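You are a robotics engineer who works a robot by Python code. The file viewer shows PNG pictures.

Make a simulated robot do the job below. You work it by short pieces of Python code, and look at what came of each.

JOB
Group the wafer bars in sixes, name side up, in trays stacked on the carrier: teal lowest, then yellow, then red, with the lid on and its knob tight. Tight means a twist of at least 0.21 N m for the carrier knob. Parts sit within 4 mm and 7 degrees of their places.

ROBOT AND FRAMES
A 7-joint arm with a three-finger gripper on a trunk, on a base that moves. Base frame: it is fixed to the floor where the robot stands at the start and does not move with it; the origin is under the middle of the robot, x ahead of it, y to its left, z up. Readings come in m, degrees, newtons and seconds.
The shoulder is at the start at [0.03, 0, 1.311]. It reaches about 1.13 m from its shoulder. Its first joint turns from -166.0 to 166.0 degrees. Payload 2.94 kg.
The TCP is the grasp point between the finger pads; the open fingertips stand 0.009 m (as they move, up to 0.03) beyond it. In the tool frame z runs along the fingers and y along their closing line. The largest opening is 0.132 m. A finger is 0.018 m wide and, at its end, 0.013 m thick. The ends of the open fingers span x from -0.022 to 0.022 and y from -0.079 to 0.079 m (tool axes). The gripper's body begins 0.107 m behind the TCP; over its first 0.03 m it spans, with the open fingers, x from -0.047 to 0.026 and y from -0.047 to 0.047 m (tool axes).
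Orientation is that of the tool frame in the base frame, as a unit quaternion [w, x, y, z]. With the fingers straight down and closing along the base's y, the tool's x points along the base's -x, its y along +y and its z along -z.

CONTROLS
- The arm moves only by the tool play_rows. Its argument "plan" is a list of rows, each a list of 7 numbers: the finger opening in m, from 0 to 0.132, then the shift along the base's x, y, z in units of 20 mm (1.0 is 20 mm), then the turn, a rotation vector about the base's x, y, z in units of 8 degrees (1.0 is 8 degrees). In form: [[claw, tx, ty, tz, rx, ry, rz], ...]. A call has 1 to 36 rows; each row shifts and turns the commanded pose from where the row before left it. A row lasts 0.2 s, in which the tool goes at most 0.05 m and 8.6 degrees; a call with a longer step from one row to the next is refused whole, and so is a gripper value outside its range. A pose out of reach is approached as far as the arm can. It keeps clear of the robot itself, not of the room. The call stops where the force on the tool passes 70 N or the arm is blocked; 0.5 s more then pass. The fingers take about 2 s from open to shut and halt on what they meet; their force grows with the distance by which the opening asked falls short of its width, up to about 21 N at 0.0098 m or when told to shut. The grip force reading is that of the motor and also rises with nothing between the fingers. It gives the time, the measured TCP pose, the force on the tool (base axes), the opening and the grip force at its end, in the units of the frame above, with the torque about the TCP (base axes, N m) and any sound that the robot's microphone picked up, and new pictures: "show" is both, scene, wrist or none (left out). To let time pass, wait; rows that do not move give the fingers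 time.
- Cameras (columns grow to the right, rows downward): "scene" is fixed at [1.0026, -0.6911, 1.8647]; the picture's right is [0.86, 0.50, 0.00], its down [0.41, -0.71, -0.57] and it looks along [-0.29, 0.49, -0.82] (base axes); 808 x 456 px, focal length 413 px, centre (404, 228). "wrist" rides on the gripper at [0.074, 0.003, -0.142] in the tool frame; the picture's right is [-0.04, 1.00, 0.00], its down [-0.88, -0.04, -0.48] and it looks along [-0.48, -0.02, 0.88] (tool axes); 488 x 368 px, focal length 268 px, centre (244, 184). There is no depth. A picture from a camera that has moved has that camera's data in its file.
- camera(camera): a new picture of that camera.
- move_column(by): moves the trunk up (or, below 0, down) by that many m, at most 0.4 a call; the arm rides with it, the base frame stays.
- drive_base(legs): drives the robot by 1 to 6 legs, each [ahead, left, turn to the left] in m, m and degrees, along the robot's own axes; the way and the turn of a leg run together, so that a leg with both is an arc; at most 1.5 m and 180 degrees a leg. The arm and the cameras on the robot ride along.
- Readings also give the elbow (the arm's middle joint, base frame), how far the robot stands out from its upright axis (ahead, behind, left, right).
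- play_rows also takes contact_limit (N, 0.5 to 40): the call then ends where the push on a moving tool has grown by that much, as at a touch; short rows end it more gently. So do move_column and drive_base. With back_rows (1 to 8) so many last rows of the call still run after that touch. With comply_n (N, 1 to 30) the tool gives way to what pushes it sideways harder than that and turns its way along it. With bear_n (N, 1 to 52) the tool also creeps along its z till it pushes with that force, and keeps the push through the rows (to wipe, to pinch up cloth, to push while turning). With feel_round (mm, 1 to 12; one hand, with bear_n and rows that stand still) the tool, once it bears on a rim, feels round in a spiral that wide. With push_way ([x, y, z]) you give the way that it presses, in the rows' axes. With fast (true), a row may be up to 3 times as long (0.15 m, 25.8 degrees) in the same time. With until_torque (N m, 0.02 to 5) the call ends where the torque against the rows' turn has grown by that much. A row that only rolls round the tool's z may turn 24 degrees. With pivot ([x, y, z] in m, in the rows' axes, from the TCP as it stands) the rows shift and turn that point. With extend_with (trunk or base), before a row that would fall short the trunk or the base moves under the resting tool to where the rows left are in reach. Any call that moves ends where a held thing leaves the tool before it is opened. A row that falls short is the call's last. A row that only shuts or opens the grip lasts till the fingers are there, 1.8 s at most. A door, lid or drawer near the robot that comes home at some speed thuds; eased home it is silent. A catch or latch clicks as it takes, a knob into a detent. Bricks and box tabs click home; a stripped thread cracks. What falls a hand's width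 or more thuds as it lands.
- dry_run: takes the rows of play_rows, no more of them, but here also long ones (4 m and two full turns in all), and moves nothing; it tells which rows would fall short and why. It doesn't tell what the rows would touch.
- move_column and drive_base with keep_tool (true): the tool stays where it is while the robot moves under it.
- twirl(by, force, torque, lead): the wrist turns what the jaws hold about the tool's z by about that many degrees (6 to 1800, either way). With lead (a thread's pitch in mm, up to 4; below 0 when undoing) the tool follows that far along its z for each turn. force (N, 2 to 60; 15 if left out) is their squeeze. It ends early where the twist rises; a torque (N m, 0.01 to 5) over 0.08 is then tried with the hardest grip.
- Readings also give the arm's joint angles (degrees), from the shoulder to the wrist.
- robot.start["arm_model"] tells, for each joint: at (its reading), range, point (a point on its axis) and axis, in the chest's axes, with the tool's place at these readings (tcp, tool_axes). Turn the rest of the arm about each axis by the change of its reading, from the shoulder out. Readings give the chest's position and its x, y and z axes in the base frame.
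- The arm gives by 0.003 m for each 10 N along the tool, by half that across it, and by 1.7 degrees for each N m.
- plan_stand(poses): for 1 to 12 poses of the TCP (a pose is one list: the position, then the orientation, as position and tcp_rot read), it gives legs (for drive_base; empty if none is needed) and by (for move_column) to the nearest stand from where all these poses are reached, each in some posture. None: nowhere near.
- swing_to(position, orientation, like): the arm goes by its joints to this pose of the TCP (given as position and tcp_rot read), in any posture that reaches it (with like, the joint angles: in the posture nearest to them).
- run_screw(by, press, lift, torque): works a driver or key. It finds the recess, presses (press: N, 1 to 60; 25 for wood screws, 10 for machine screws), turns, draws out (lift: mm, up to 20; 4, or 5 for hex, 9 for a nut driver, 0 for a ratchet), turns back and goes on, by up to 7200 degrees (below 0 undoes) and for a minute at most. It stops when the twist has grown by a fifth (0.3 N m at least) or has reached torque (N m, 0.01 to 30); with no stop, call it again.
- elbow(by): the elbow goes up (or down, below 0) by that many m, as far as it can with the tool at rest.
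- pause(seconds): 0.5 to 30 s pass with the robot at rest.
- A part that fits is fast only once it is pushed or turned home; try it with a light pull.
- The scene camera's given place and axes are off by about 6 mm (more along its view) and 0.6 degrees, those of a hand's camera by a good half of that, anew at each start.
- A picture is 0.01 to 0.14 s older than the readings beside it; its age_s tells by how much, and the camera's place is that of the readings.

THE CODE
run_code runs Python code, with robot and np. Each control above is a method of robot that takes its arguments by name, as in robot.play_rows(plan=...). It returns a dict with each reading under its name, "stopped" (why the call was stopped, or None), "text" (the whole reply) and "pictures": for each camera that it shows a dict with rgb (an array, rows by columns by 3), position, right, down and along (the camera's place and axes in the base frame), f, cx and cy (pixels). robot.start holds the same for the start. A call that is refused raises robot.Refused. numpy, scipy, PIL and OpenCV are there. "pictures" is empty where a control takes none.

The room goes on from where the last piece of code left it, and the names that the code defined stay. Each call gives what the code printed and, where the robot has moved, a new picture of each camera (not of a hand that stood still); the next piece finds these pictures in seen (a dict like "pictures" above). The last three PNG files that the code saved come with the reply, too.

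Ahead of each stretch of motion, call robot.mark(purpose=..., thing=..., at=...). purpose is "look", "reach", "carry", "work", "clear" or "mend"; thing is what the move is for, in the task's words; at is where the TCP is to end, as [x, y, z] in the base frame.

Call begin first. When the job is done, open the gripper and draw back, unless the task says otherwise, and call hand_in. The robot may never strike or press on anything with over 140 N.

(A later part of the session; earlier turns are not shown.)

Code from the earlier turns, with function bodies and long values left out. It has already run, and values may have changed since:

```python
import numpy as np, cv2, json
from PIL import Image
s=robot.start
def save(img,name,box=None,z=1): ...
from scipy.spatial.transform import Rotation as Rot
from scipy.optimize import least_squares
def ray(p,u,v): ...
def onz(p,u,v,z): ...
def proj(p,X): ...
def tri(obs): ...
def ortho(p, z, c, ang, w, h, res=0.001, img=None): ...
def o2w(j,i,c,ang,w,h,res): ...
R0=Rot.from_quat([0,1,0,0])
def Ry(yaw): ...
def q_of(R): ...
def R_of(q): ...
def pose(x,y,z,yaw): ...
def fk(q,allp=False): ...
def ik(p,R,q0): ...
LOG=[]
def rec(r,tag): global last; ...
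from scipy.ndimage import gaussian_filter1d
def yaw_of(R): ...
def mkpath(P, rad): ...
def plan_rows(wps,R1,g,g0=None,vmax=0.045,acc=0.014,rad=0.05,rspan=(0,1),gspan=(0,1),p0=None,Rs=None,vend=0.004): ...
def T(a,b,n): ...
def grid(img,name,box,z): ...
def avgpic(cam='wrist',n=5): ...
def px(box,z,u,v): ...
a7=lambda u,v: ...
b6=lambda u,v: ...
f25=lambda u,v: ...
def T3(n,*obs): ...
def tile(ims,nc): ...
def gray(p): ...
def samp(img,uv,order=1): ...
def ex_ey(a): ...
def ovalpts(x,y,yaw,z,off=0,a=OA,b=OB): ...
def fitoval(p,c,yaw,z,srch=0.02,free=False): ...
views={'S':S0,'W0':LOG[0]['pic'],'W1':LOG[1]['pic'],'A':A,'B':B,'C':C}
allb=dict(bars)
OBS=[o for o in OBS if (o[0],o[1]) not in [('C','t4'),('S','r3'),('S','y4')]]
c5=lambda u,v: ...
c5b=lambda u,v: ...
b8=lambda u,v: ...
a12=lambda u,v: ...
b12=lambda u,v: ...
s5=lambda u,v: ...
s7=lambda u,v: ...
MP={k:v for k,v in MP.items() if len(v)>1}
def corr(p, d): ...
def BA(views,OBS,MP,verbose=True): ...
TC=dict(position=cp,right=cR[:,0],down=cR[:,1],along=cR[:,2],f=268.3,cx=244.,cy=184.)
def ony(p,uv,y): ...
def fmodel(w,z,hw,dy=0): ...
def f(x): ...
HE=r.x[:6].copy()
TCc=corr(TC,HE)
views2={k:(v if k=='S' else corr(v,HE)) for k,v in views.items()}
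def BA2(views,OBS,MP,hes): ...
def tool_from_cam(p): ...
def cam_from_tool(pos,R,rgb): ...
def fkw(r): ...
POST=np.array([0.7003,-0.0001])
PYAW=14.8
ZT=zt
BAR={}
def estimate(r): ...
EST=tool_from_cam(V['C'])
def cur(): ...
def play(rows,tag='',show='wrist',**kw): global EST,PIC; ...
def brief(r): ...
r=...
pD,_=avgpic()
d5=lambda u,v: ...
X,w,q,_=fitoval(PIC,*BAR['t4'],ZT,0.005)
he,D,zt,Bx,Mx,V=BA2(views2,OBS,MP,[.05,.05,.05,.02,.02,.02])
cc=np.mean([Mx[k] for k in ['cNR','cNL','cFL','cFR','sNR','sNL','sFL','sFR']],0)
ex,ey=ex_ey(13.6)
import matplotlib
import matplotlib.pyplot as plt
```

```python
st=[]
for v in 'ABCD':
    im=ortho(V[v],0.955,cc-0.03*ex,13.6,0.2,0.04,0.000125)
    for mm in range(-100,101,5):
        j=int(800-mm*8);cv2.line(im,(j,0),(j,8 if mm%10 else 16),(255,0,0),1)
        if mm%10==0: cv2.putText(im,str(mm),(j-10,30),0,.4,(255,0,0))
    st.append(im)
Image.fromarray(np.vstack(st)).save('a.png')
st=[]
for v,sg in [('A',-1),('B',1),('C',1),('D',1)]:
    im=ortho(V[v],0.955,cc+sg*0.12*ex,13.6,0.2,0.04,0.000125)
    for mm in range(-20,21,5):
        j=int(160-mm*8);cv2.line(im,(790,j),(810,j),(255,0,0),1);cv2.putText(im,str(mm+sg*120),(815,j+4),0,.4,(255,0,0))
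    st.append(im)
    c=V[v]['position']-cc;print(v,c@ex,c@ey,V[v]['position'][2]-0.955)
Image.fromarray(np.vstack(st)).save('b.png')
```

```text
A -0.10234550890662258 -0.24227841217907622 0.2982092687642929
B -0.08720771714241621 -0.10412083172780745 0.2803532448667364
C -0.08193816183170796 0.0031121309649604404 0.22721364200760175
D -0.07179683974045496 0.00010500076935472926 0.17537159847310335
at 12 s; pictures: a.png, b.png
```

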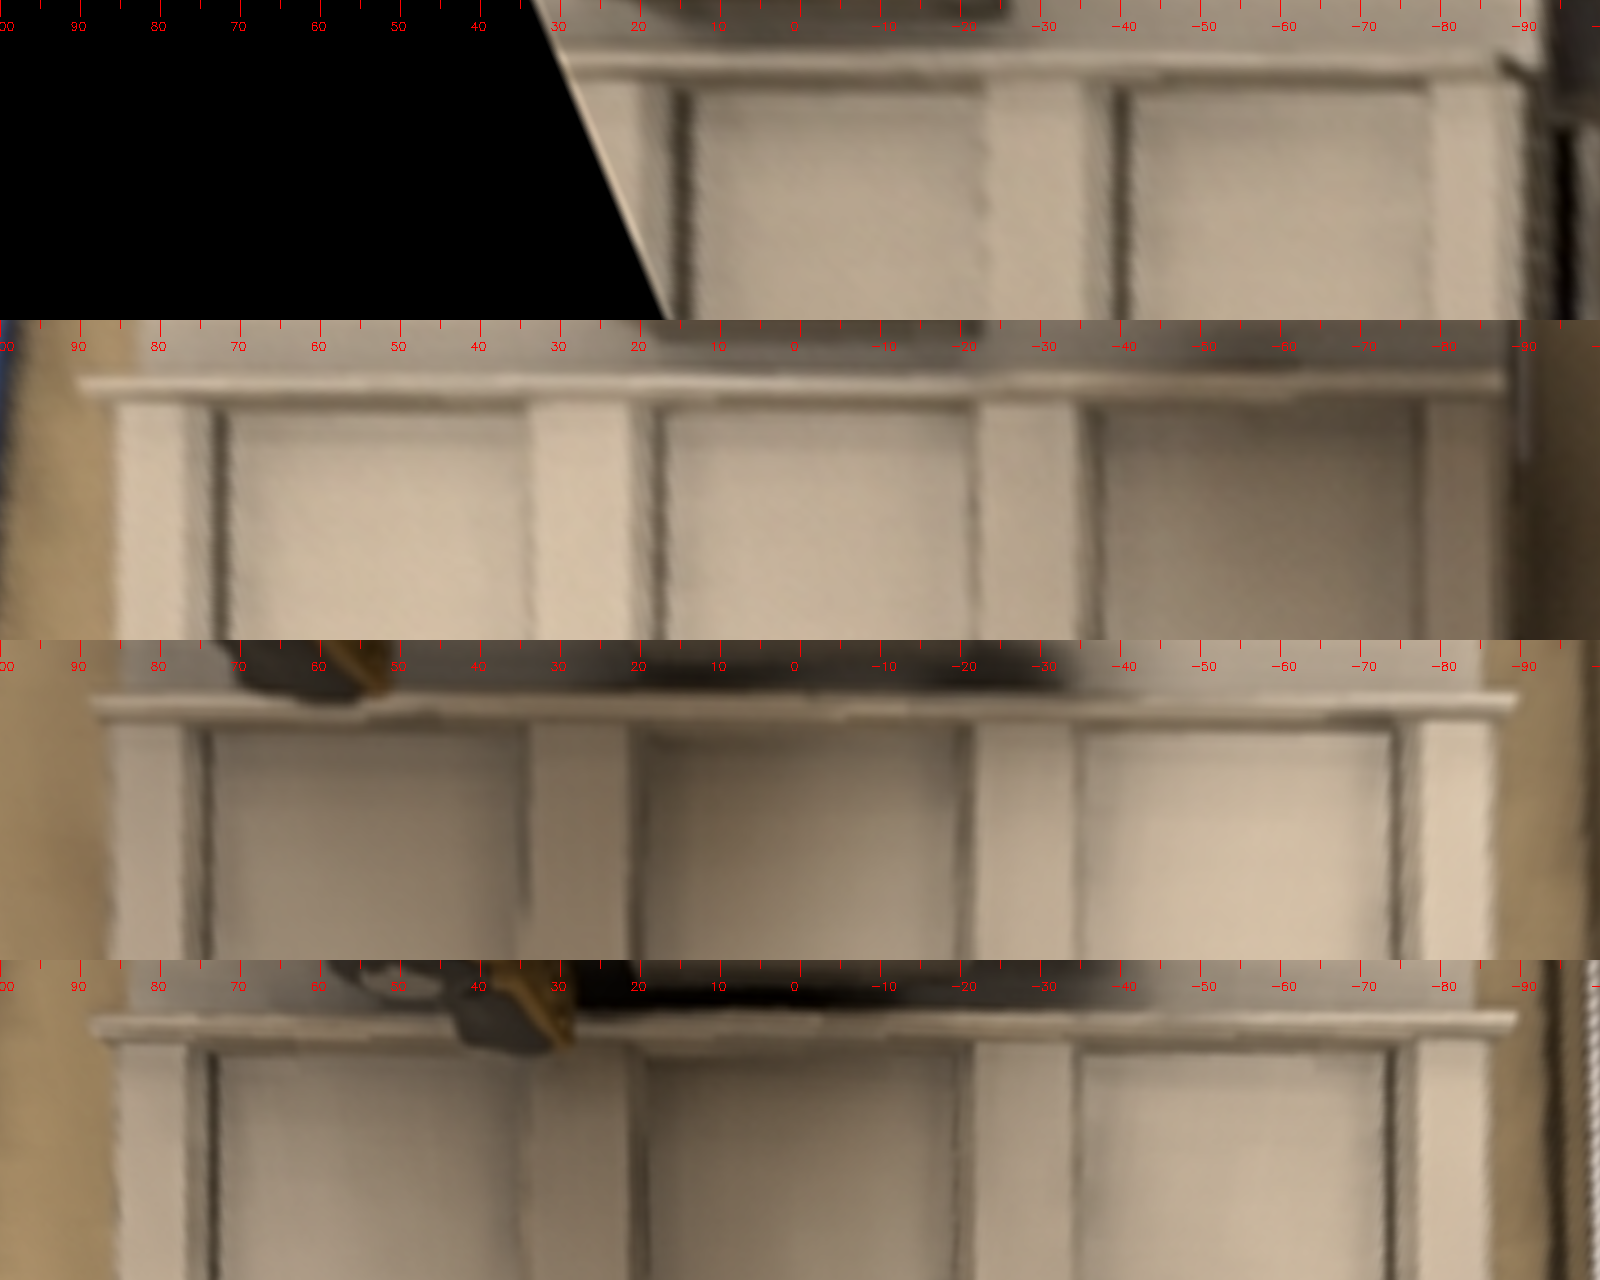

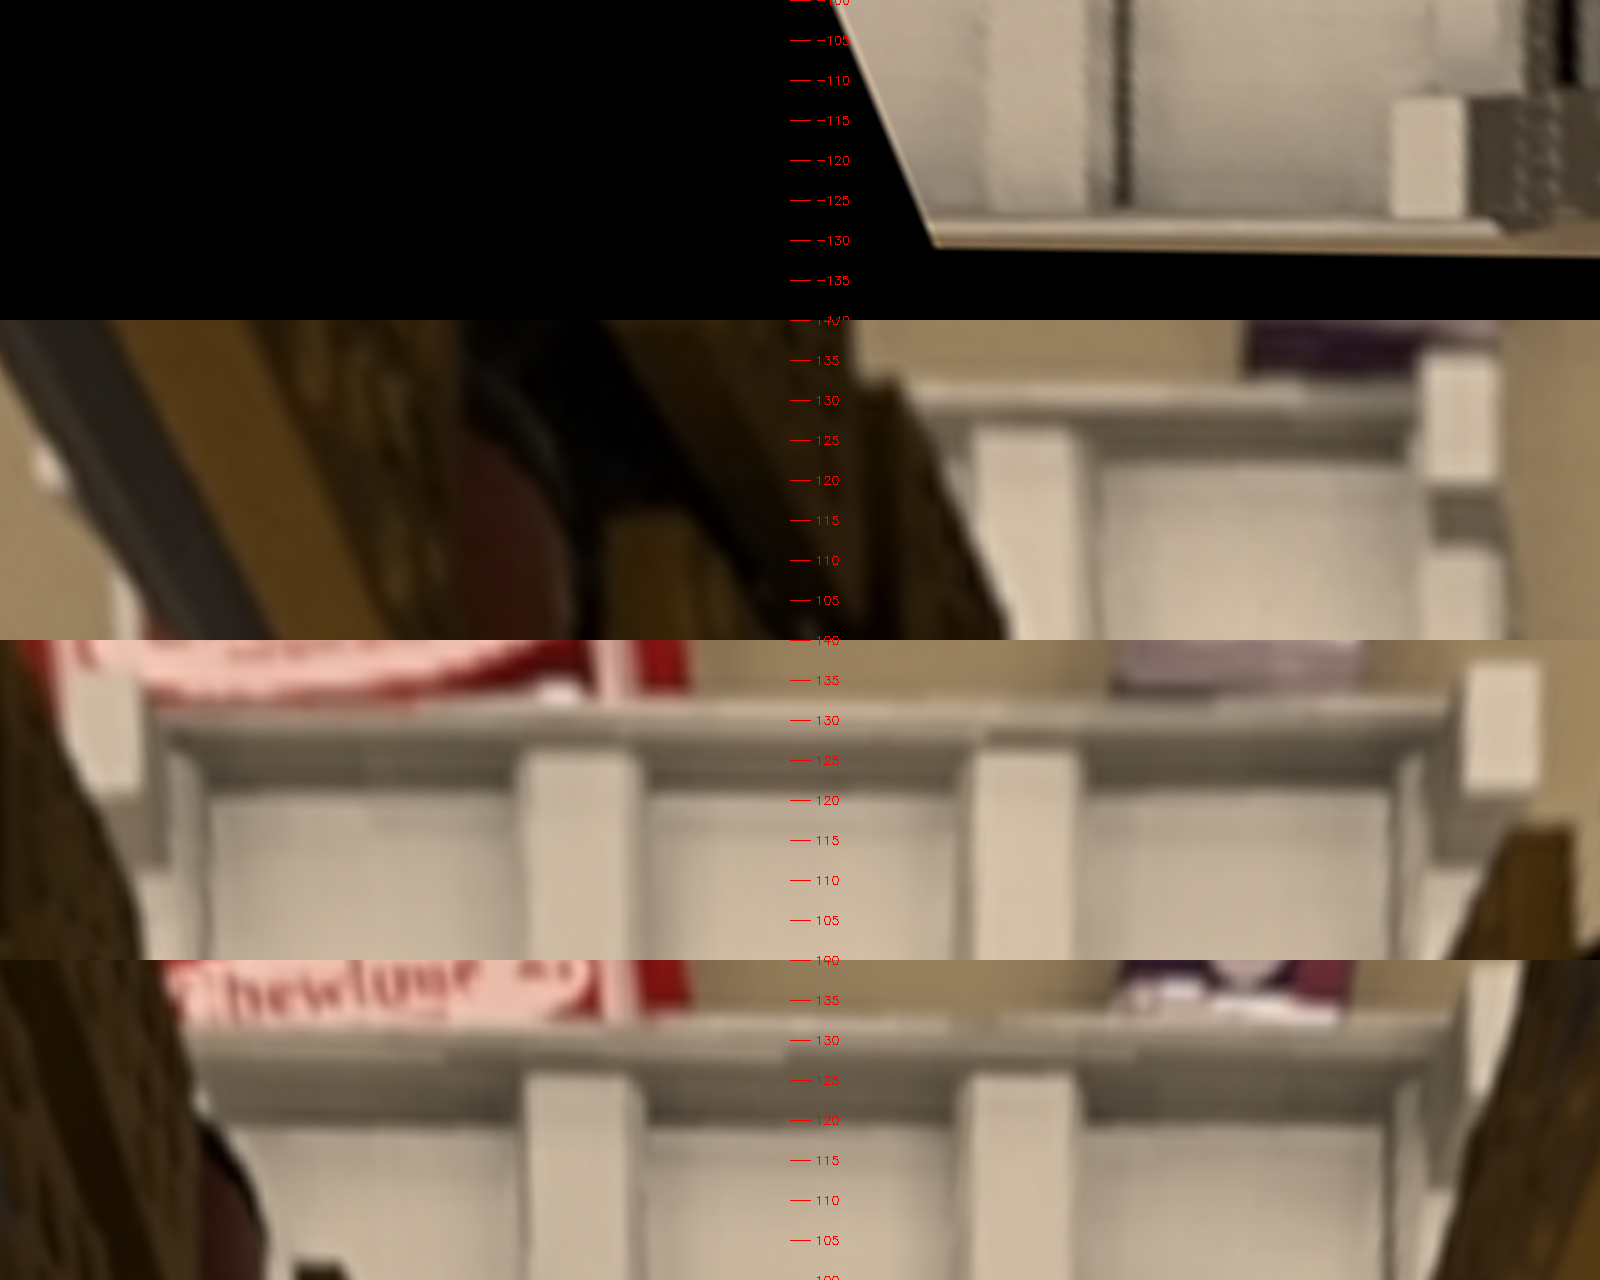

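```python
EST=tool_from_cam(V['D']);CMD=(EST[0].copy(),EST[1])
def cur(): return CMD[0].copy(),CMD[1]
def play(rows,tag='',show='wrist',**kw):
    global EST,PIC,CMD
    if show: kw['show']=show
    assert len(rows)<=36,len(rows)
    r=rec(robot.play_rows(plan=rows,**kw),tag);brief(r)
    EST=estimate(r)
    p,R=CMD
    for w in rows:
        p=p+np.array(w[1:4])*0.02;R=Rot.from_rotvec(np.radians(np.array(w[4:7])*8))*R
    if r['stopped'] or any(k in kw for k in ('bear_n','comply_n')): CMD=(EST[0].copy(),EST[1])
    else:
        e=EST[0]-p;er=(EST[1]*R.inv()).as_rotvec();print('   track err mm',(e*1e3).round(1),np.degrees(er).round(2))
        k=0.3 if np.linalg.norm(e)<0.005 else 1.0
        CMD=(p+k*e,Rot.from_rotvec(k*er)*R)
    if 'wrist' in r['pictures']:
        PIC=cam_from_tool(*EST,r['pictures']['wrist']['rgb']);LOG[-1]['cam']=PIC
    return r
def row(g,d=(0,0,0),rot=(0,0,0)): return [float(g)]+[float(a)/0.02 for a in d]+[float(a)/8 for a in rot]
r=play([row(0.056,(0.001,0.0011,-0.001),(0,0,-0.4)),row(0.0),row(0.0)],'tray1 grip')
save(PIC['rgb'],'a.png',(110,100,380,260),5)
```

```text
t 13.6 p [0.6624 0.215  0.9908] yaw 13.6 tilt [-0.1  0.1] F [0.1, -0.5, 3.2] T [0.08, 0.01, 0.1] w 0.0419 gf 21.1 stop None {'mean force': [0.09, -1.11, 2.09]}
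   track err mm [0.3 0.1 2.1] [ 0.34  0.16 -0.14]
at 14 s; pictures: scene, wrist, a.png
```

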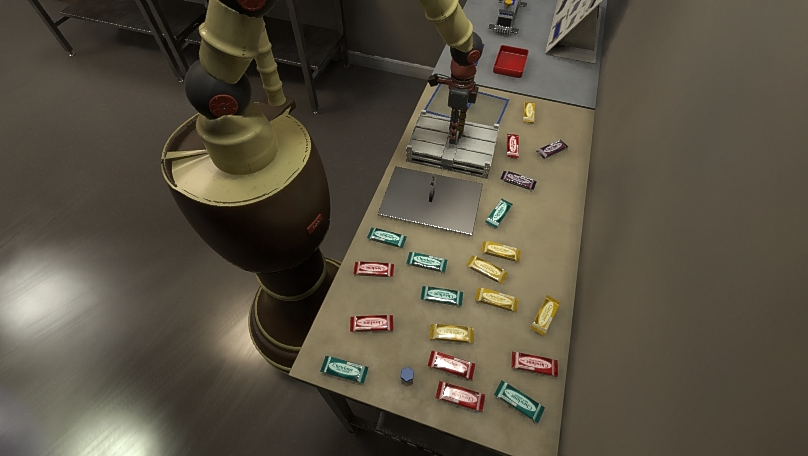

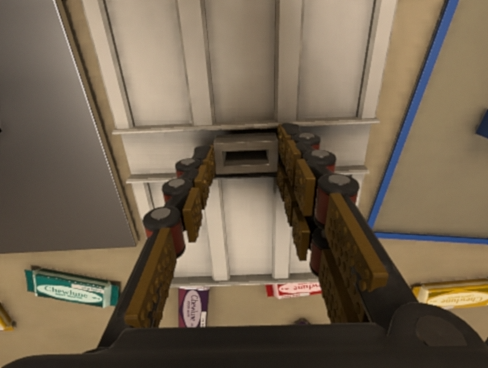

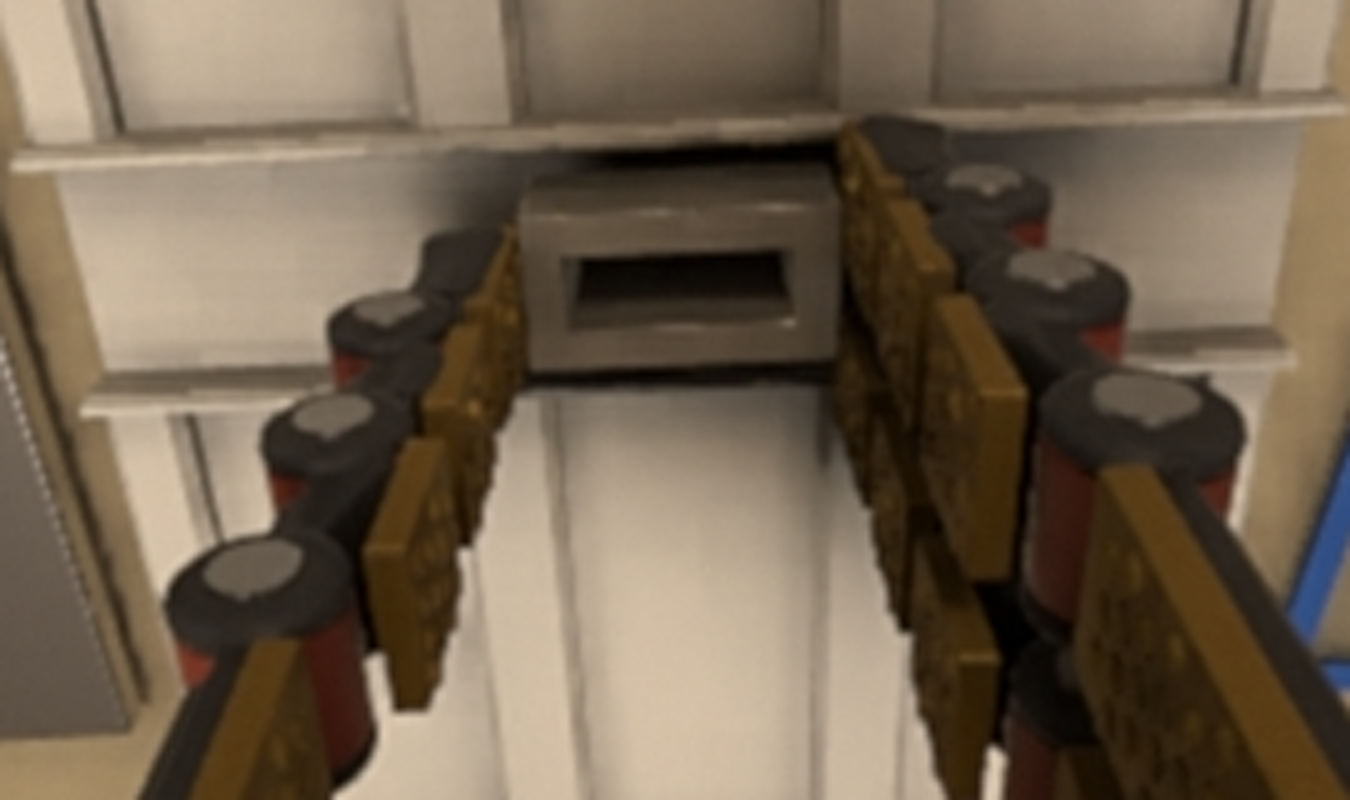

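```python
G1=PIC
robot.mark(purpose='carry',thing='first tray onto the carrier',at=[0.7003,0.0,0.957])
r=play(plan_rows([(0.6624,0.215,1.04),(0.668,0.185,1.062)],Ry(13.8),0.0,vmax=0.025,acc=0.007,rad=0.03),'tray1 lift',show='both')
save(PIC['rgb'],'a.png',(110,100,380,260),5)
save(r['pictures']['scene']['rgb'],'b.png',(380,50,530,240),6)
```

```text
t 15.4 p [0.6666 0.1839 1.0626] yaw 13.4 tilt [-0.1  0.1] F [-0.1, -0.7, -2.5] T [0.01, 0.0, -0.02] w 0.0419 gf 20.8 stop None 
   track err mm [-1.  -1.1  0.8] [ 0.17  0.14 -0.36]
at 15 s; pictures: scene, wrist, a.png, b.png
```

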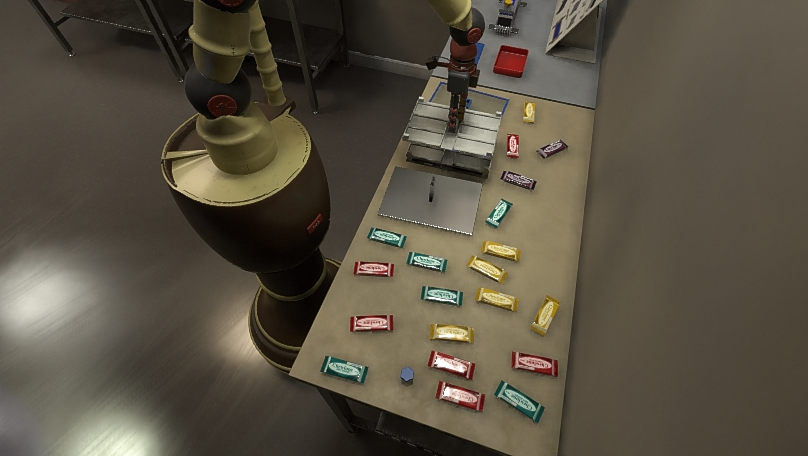

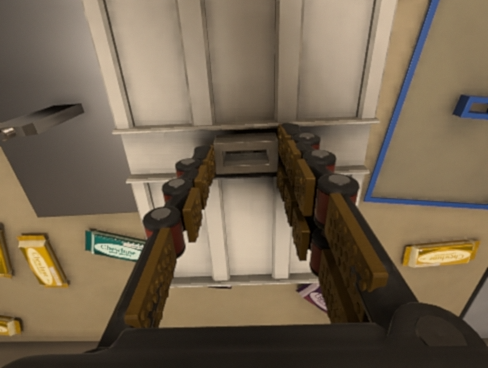

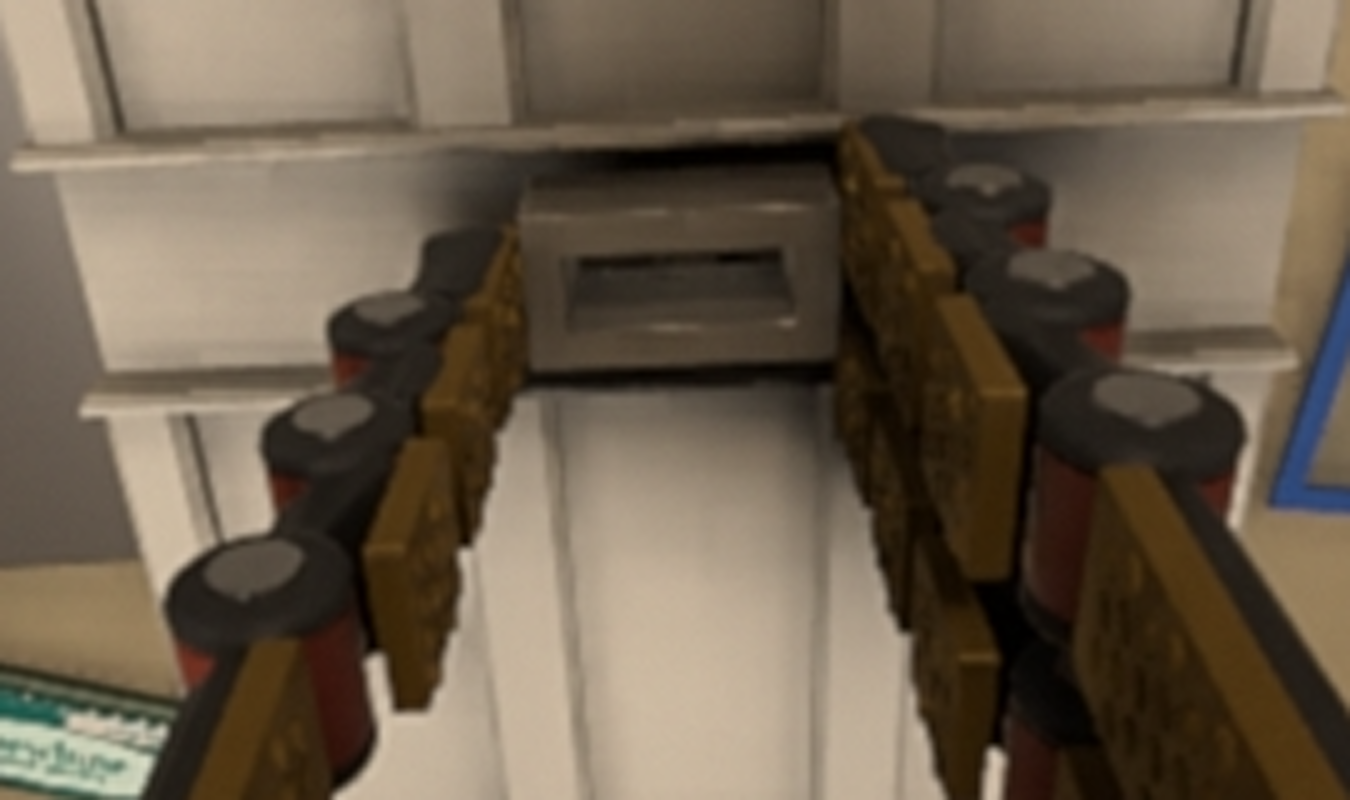

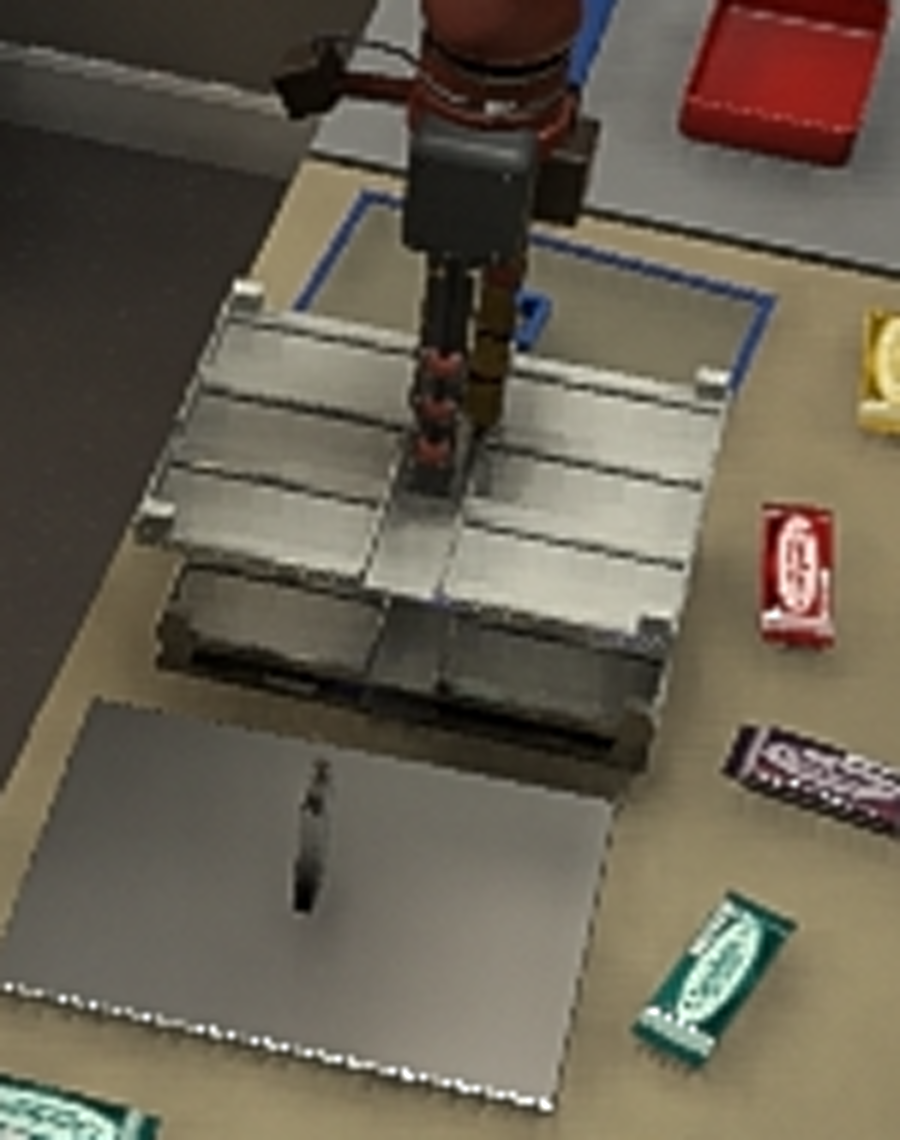

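```python
# tray edge model (mm; z=0 at pocket floor): (p0,p1,normal pointing to the bright side)
def tray_edges(collar=True):
    E=[]
    for sx in (-1,1):
        for x0 in (24,46,68,88):
            for sy in (-1,1):
                for y,n in ((21.5,1),(33.8,-1),(76.8,1)):
                    E.append(((sx*x0,sy*y,5.2),(sx*(x0+20),sy*y,5.2),(0,sy*n,0)))
    for y0 in range(-84,84,21):
        E.append(((-17.2,y0,9.3),(-17.2,y0+20,9.3),(-1,0,0)))
        E.append(((17.2,y0,9.3),(17.2,y0+20,9.3),(1,0,0)))
    for yc in (-55.2,0,55.2):
        for a,b in ((-15,0),(0,15)): E.append(((126.5,yc+a,0),(126.5,yc+b,0),(-1,0,0)))
    for yc in (-27.6,27.6): E.append(((126.5,yc-4,5.2),(126.5,yc+4,5.2),(-1,0,0)))
    if collar:
        for sg in (-1,1):
            E.append(((sg*5.3,-13,16),(sg*5.3,13,16),(sg,0,0)));E.append(((-4,sg*15.3,16),(4,sg*15.3,16),(0,sg,0)))
    return [(np.array(a)*1e-3,np.array(b)*1e-3,np.array(n,float)) for a,b,n in E]
def traymask(p):
    im=cv2.GaussianBlur(p['rgb'],(0,0),0.7).astype(float)+1
    rb=im[...,2]/im[...,0];rg=im[...,1]/im[...,0]
    return ((rb>0.62)&(rb<0.95)&(rg>0.8)&(rg<0.97)&(im[...,0]>62)).astype(float)
def edgefit(p,E,t0,R0_,sig,mask=None,rng=(3,2,1.5),minmag=2.0,dbg=None):
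    g=gray(p);x=np.zeros(6);sig=np.array(sig,float)
    def tf(x,P): return t0+x[:3]*1e-3+(Rot.from_rotvec(np.radians(x[3:]))*R0_).apply(P)
    H,W=g.shape
    for rg in rng:
        M=[]
        for i,(a,b,n) in enumerate(E):
            P=a+(b-a)*np.linspace(0,1,14)[:,None]
            uv=proj(p,tf(x,P))
            if uv.min()<4 or uv[:,0].max()>W-4 or uv[:,1].max()>H-4: continue
            t=uv[-1]-uv[0];t/=np.linalg.norm(t);nn=np.array([-t[1],t[0]])
            if nn@(proj(p,tf(x,P[0]+n*1e-3))-uv[0])<0: nn=-nn
            o=np.arange(-rg-1,rg+1.01,0.1)
            Q=uv[:,None]+o[None,:,None]*nn
            ok=np.ones(len(P),bool) if mask is None else samp(mask,Q).min(1)>0.5
            if ok.sum()<7: continue
            pr=samp(g,Q[ok]).mean(0);d=gaussian_filter1d(pr,5,order=1)*10
            j=10+np.argmax(d[10:-10])
            if j==10 or j==len(d)-11 or d[j]<minmag: continue
            M.append((P[ok].mean(0),uv[ok].mean(0)+o[j]*nn,nn,min(1,d[j]/8),i))
        Pm=np.array([m[0] for m in M]);U=np.array([m[1] for m in M]);N=np.array([m[2] for m in M]);Wt=np.array([m[3] for m in M])
        f=lambda x:np.r_[((proj(p,tf(x,Pm))-U)*N).sum(1)*Wt/0.3,x/sig]
        r=least_squares(f,x,loss='soft_l1');x=r.x
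    res=((proj(p,tf(x,Pm))-U)*N).sum(1)
    if dbg:
        z=3;im=cv2.resize(p['rgb'],None,fx=z,fy=z,interpolation=cv2.INTER_CUBIC);used={m[4] for m in M}
        for i,(a,b,n) in enumerate(E):
            uv=(proj(p,tf(x,np.array([a,b])))*z-.5)*16
            cv2.line(im,tuple(uv[0].astype(int).tolist()),tuple(uv[1].astype(int).tolist()),(0,255,0) if i in used else (255,0,0),1,cv2.LINE_AA,4)
        Image.fromarray(im).save(dbg)
    return t0+x[:3]*1e-3,Rot.from_rotvec(np.radians(x[3:]))*R0_,len(M),float(np.sqrt(np.mean(res**2))),[(m[4],round(float(e),2)) for m,e in zip(M,res)]
Rz=lambda a:Rot.from_euler('z',a,degrees=True)
TE=tray_edges()
def show_fit(n,o): print(n,o[0].round(4),o[1].as_euler('xyz',degrees=True).round(2),o[2],round(o[3],2))
for v in 'ABCD':
    o_=edgefit(V[v],TE,np.array([cc[0],cc[1],0.9488]),Rz(13.6),[5,5,5,3,3,3],traymask(V[v]));show_fit(v,o_)
print(o_[4])
def inhand(p,dbg=None,E=None,z0=0.0418):
    tp,tR=tool_from_cam(p)
    o_=edgefit(p,E or TE,tp+tR.apply([0,0,z0]),tR*R0.inv(),[5,5,5,3,3,3],traymask(p),dbg=dbg,rng=(4,2,1.5));show_fit('held',o_)
    return tR.inv().apply(o_[0]-tp),tR.inv()*o_[1]
for p_ in (G1,PIC):
    ht,hR=inhand(p_,'a.png');print(ht.round(4),(R0*hR).as_euler('xyz',degrees=True).round(2))
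def localize(p,names,extra=[],verbose=True,qmin=0.85):
    ob=list(extra)
    for k in names:
        c,a=BAR[k];uv=proj(p,ovalpts(c[0],c[1],a,ZT))
        if (np.r_[c,ZT]-p['position'])@p['along']<0.05 or uv.min()<2 or uv[:,0].max()>486 or uv[:,1].max()>320: continue
        X,w,q,_=fitoval(p,c,a,ZT,0.004)
        if q>qmin: ob.append((np.r_[c,ZT],proj(p,X)))
        if verbose and q>qmin: print('  ',k,((X[:2]-c)*1e3).round(1),round(w-a,1),round(q,2))
    if not ob: return p
    f=lambda d:np.r_[np.concatenate([(proj(corr(p,d),X)-uv)/0.25 for X,uv in ob]),d/[.8,.8,.8,.1,.1,.1]]
    r=least_squares(f,np.zeros(6),loss='soft_l1');q=corr(p,r.x)
    if verbose: print('  loc shift',((tool_from_cam(q)[0]-tool_from_cam(p)[0])*1e3).round(1),r.x.round(2))
    return q
q_=localize(PIC,list(BAR))
```

```text
A [0.6623 0.2116 0.9519] [ 0.38  0.51 13.95] 22 0.32
B [0.6628 0.2139 0.948 ] [-1.01 -0.29 13.45] 50 0.63
C [0.6613 0.2145 0.9511] [-0.08  0.41 13.63] 48 0.22
D [0.6616 0.2147 0.95  ] [-0.18  0.37 13.68] 45 0.29
[(0, -0.32), (1, -0.28), (2, -0.1), (3, -0.1), (4, -0.19), (5, -0.16), (6, -0.23), (7, -0.27), (8, -0.01), (9, -0.19), (10, -0.4), (11, -0.06), (12, -0.24), (13, -0.36), (14, 0.08), (24, -0.3), (25, -0.1), (27, -0.31), (30, -0.3), (31, -0.01), (33, -0.11), (34, -0.08), (36, -0.19), (37, -0.11), (39, -0.32), (40, -0.08), (42, -0.19), (43, -0.02), (45, -0.12), (46, -0.18), (48, 0.2), (49, 1.21), (50, 0.2), (52, 0.31), (60, -0.28), (62, 0.02), (63, 0.26), (64, -0.13), (65, -0.02), (66, 0.0), (67, -0.29), (68, -0.07), (69, -0.06), (70, 0.29), (71, 0.62)]
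held [0.6627 0.2145 0.9459] [ 1.08 -1.16 14.09] 40 0.5
[ 0.0001 -0.0006  0.0448] [ 0.87 -1.31  0.56]
held [0.6669 0.1834 1.018 ] [ 1.12 -1.28 14.  ] 42 0.48
[ 0.0001 -0.0006  0.0448] [ 0.92 -1.37  0.57]
   y1 [-0.9 -1.6] 0.2 1.0
   y6 [-1.1 -1.6] -0.5 0.97
  loc shift [ 0.9  0.8 -0.1] [ 0.4   0.75  0.6  -0.05  0.08 -0.01]
at 15 s; pictures: a.png
```

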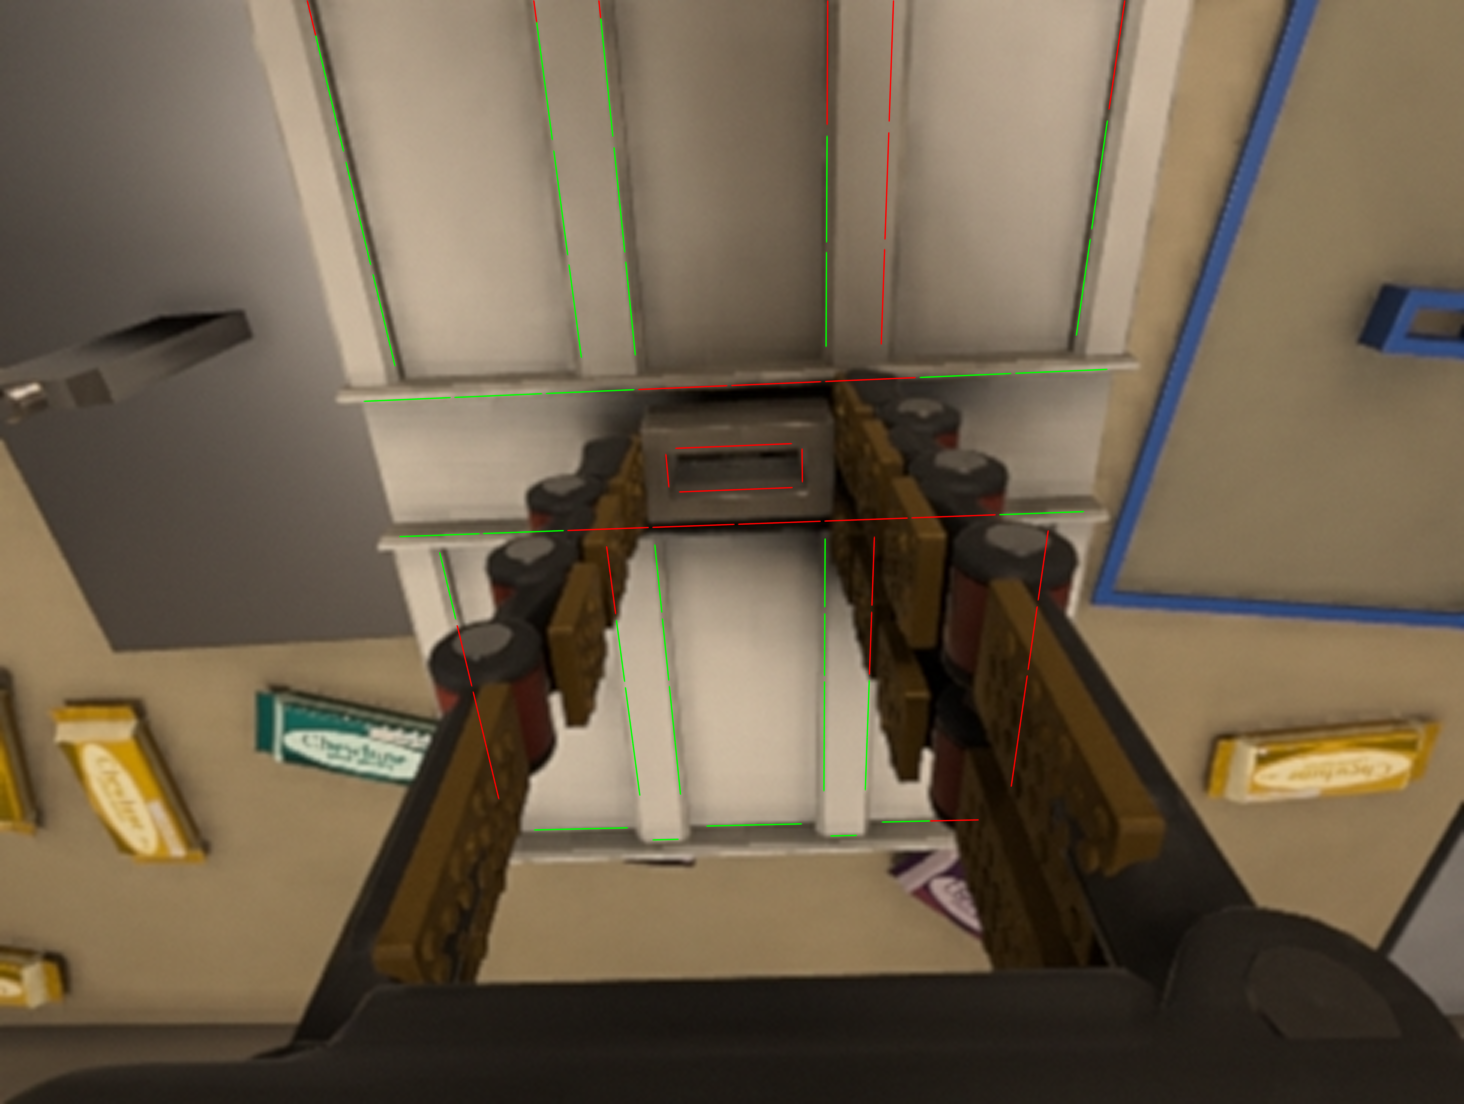

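```python
PITCH=0.0557
def tray_edges(collar=True):
    E=[]
    for sx in (-1,1):
        for x0 in (24,46,68,88):
            for sy in (-1,1):
                for y,n in ((21.8,1),(33.9,-1),(77.5,1)):
                    E.append(((sx*x0,sy*y,4.8),(sx*(x0+20),sy*y,4.8),(0,sy*n,0)))
    for y0 in range(-84,84,21):
        E.append(((-17.2,y0,9.3),(-17.2,y0+20,9.3),(-1,0,0)))
        E.append(((17.2,y0,9.3),(17.2,y0+20,9.3),(1,0,0)))
    for yc in (-55.7,0,55.7):
        for a,b in ((-15,0),(0,15)): E.append(((126.5,yc+a,0),(126.5,yc+b,0),(-1,0,0)))
    for yc in (-27.8,27.8): E.append(((126.7,yc-4,4.8),(126.7,yc+4,4.8),(-1,0,0)))
    if collar:
        for sg in (-1,1):
            E.append(((sg*5.3,-13,16),(sg*5.3,13,16),(sg,0,0)));E.append(((-4,sg*15.3,16),(4,sg*15.3,16),(0,sg,0)))
    return [(np.array(a)*1e-3,np.array(b)*1e-3,np.array(n,float)) for a,b,n in E]
def edgefit(p,E,t0,R0_,sig,mask=None,rng=(3,2,1.5),minmag=2.0,dbg=None,lastpk=0.35):
    g=gray(p);x=np.zeros(6);sig=np.array(sig,float)
    def tf(x,P): return t0+x[:3]*1e-3+(Rot.from_rotvec(np.radians(x[3:]))*R0_).apply(P)
    H,W=g.shape
    for rg in rng:
        M=[]
        for i,(a,b,n) in enumerate(E):
            P=a+(b-a)*np.linspace(0,1,14)[:,None]
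            uv=proj(p,tf(x,P))
            if uv.min()<4 or uv[:,0].max()>W-4 or uv[:,1].max()>H-4: continue
            t=uv[-1]-uv[0];t/=np.linalg.norm(t);nn=np.array([-t[1],t[0]])
            if nn@(proj(p,tf(x,P[0]+n*1e-3))-uv[0])<0: nn=-nn
            o=np.arange(-rg-1,rg+1.01,0.1)
            Q=uv[:,None]+o[None,:,None]*nn
            ok=np.ones(len(P),bool) if mask is None else samp(mask,Q).min(1)>0.5
            if ok.sum()<7: continue
            pr=samp(g,Q[ok]).mean(0);d=gaussian_filter1d(pr,5,order=1,mode='nearest')*10
            pk=[j for j in range(10,len(d)-10) if d[j]>=d[j-1] and d[j]>d[j+1] and d[j]>max(minmag,lastpk*d[10:-10].max())]
            if not pk: continue
            j=pk[-1]
            M.append((P[ok].mean(0),uv[ok].mean(0)+o[j]*nn,nn,min(1,d[j]/8),i))
        Pm=np.array([m[0] for m in M]);U=np.array([m[1] for m in M]);N=np.array([m[2] for m in M]);Wt=np.array([m[3] for m in M])
        f=lambda x:np.r_[((proj(p,tf(x,Pm))-U)*N).sum(1)*Wt/0.3,x/sig]
        r=least_squares(f,x,loss='soft_l1');x=r.x
    res=((proj(p,tf(x,Pm))-U)*N).sum(1)
    if dbg:
        z=2.5;im=cv2.resize(p['rgb'],None,fx=z,fy=z,interpolation=cv2.INTER_CUBIC);used={m[4] for m in M}
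        for i,(a,b,n) in enumerate(E):
            uv=(proj(p,tf(x,np.array([a,b])))*z-.5)*16
            cv2.line(im,tuple(uv[0].astype(int).tolist()),tuple(uv[1].astype(int).tolist()),(0,255,0) if i in used else (255,0,0),1,cv2.LINE_AA,4)
        Image.fromarray(im).save(dbg)
    return t0+x[:3]*1e-3,Rot.from_rotvec(np.radians(x[3:]))*R0_,len(M),float(np.sqrt(np.mean(res**2))),[(m[4],round(float(e),2)) for m,e in zip(M,res)]
TE=tray_edges()
for v in 'ABCD':
    o_=edgefit(V[v],TE,np.array([cc[0],cc[1],0.9488]),Rz(13.6),[5,5,5,3,3,3],traymask(V[v]));show_fit(v,o_)
print(o_[4])
for p_ in (G1,PIC):
    ht,hR=inhand(p_,'a.png');print(ht.round(4),(R0*hR).as_euler('xyz',degrees=True).round(2))
# slot centre in the tool frame straight from its corners
sl=np.mean([onz(TCc,*d5(*uv),0.0256) for uv in [(563,257),(794,249),(795,321),(568,331),(518,217),(840,205),(835,359),(529,372)]],0);print(sl)
```

```text
A [0.6624 0.2119 0.9519] [-0.41 -0.04 13.66] 21 0.13
B [0.662  0.2142 0.9501] [ 0.25  0.08 13.73] 49 0.22
C [0.6617 0.2146 0.9499] [-0.03  0.06 13.66] 50 0.23
D [0.662  0.2148 0.9491] [-0.16  0.13 13.71] 46 0.25
[(0, -0.1), (1, 0.01), (2, 0.05), (3, -0.01), (4, 0.11), (5, -0.1), (6, 0.0), (7, 0.01), (8, 0.05), (9, -0.02), (10, -0.08), (11, -0.1), (12, 0.01), (13, -0.1), (14, 0.06), (24, -0.12), (25, 0.03), (27, -0.09), (30, -0.02), (31, 0.13), (33, 0.11), (34, -0.01), (36, -0.03), (37, 0.03), (39, -0.08), (40, -0.01), (42, -0.03), (43, 0.04), (44, 0.33), (45, 0.12), (46, -0.12), (48, -0.03), (49, -1.2), (50, 0.07), (52, 0.07), (60, -0.34), (62, -0.04), (63, 0.13), (64, -0.16), (65, -0.07), (66, 0.02), (67, -0.29), (68, -0.1), (69, -0.01), (70, 0.53), (71, 0.8)]
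held [0.6611 0.2147 0.95  ] [-0.08  0.24 13.71] 41 0.3
[ 0.0016 -0.0001  0.0407] [-0.28  0.09  0.18]
held [0.6653 0.1836 1.0222] [-0.05  0.15 13.62] 43 0.32
[ 0.0016 -0.      0.0406] [-0.25  0.06  0.18]
[ 0.00037319 -0.00012864  0.0256    ]
at 15 s; pictures: a.png
```

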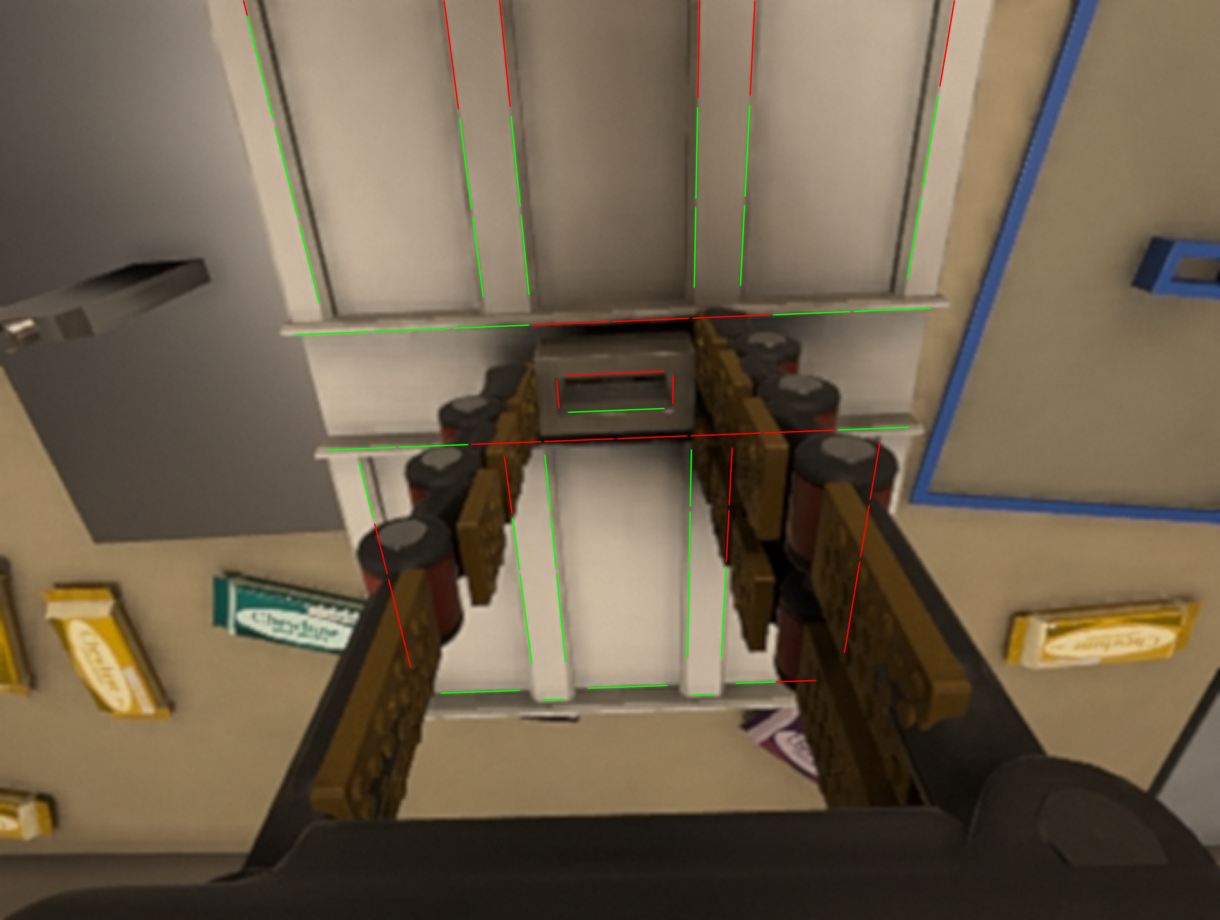

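```python
EX,EY=ex_ey(PYAW)
tg=np.r_[POST,0]+0.0009*EX
r=play(plan_rows([(tg[0],tg[1],1.072),(tg[0],tg[1],1.055)],Ry(14.6),0.0,vmax=0.035,acc=0.008,rad=0.02,vend=0.002),'tray1 over',show='both')
q_=localize(PIC,list(BAR));tp,tR=tool_from_cam(q_);print(tp.round(4),yaw_of(tR),'err uv',((tp-tg)@EX*1e3).round(1),((tp-tg)@EY*1e3).round(1))
ht,hR=inhand(PIC);print(ht.round(4),(R0*hR).as_euler('xyz',degrees=True).round(2))
save(PIC['rgb'],'a.png',(110,100,380,260),5)
save(r['pictures']['scene']['rgb'],'b.png',(360,80,510,250),6)
```

```text
t 17.8 p [0.7026 0.0007 1.0561] yaw 14.0 tilt [-0.1  0.1] F [0.4, -0.7, -2.6] T [-0.05, 0.01, -0.02] w 0.0419 gf 20.7 stop None 
   track err mm [1.5 0.7 1.2] [ 0.11  0.09 -0.54]
   r6 [-1.  -0.9] -0.3 0.97
   t2 [-1.7  1.2] 0.1 1.0
   y2 [-1.8  0.4] -0.0 1.0
   y3 [-2.3  0.8] 0.1 0.97
  loc shift [ 0.6 -0.3  1. ] [-0.38  0.9  -0.59 -0.02  0.   -0.06]
[0.7033 0.0005 1.0571] 14.115465268557397 err uv 2.2 -0.2
held [0.7012 0.0005 1.0155] [-0.18  0.14 14.25] 41 0.32
[ 0.0015 -0.      0.0406] [-0.31  0.08  0.19]
at 18 s; pictures: scene, wrist, a.png, b.png
```

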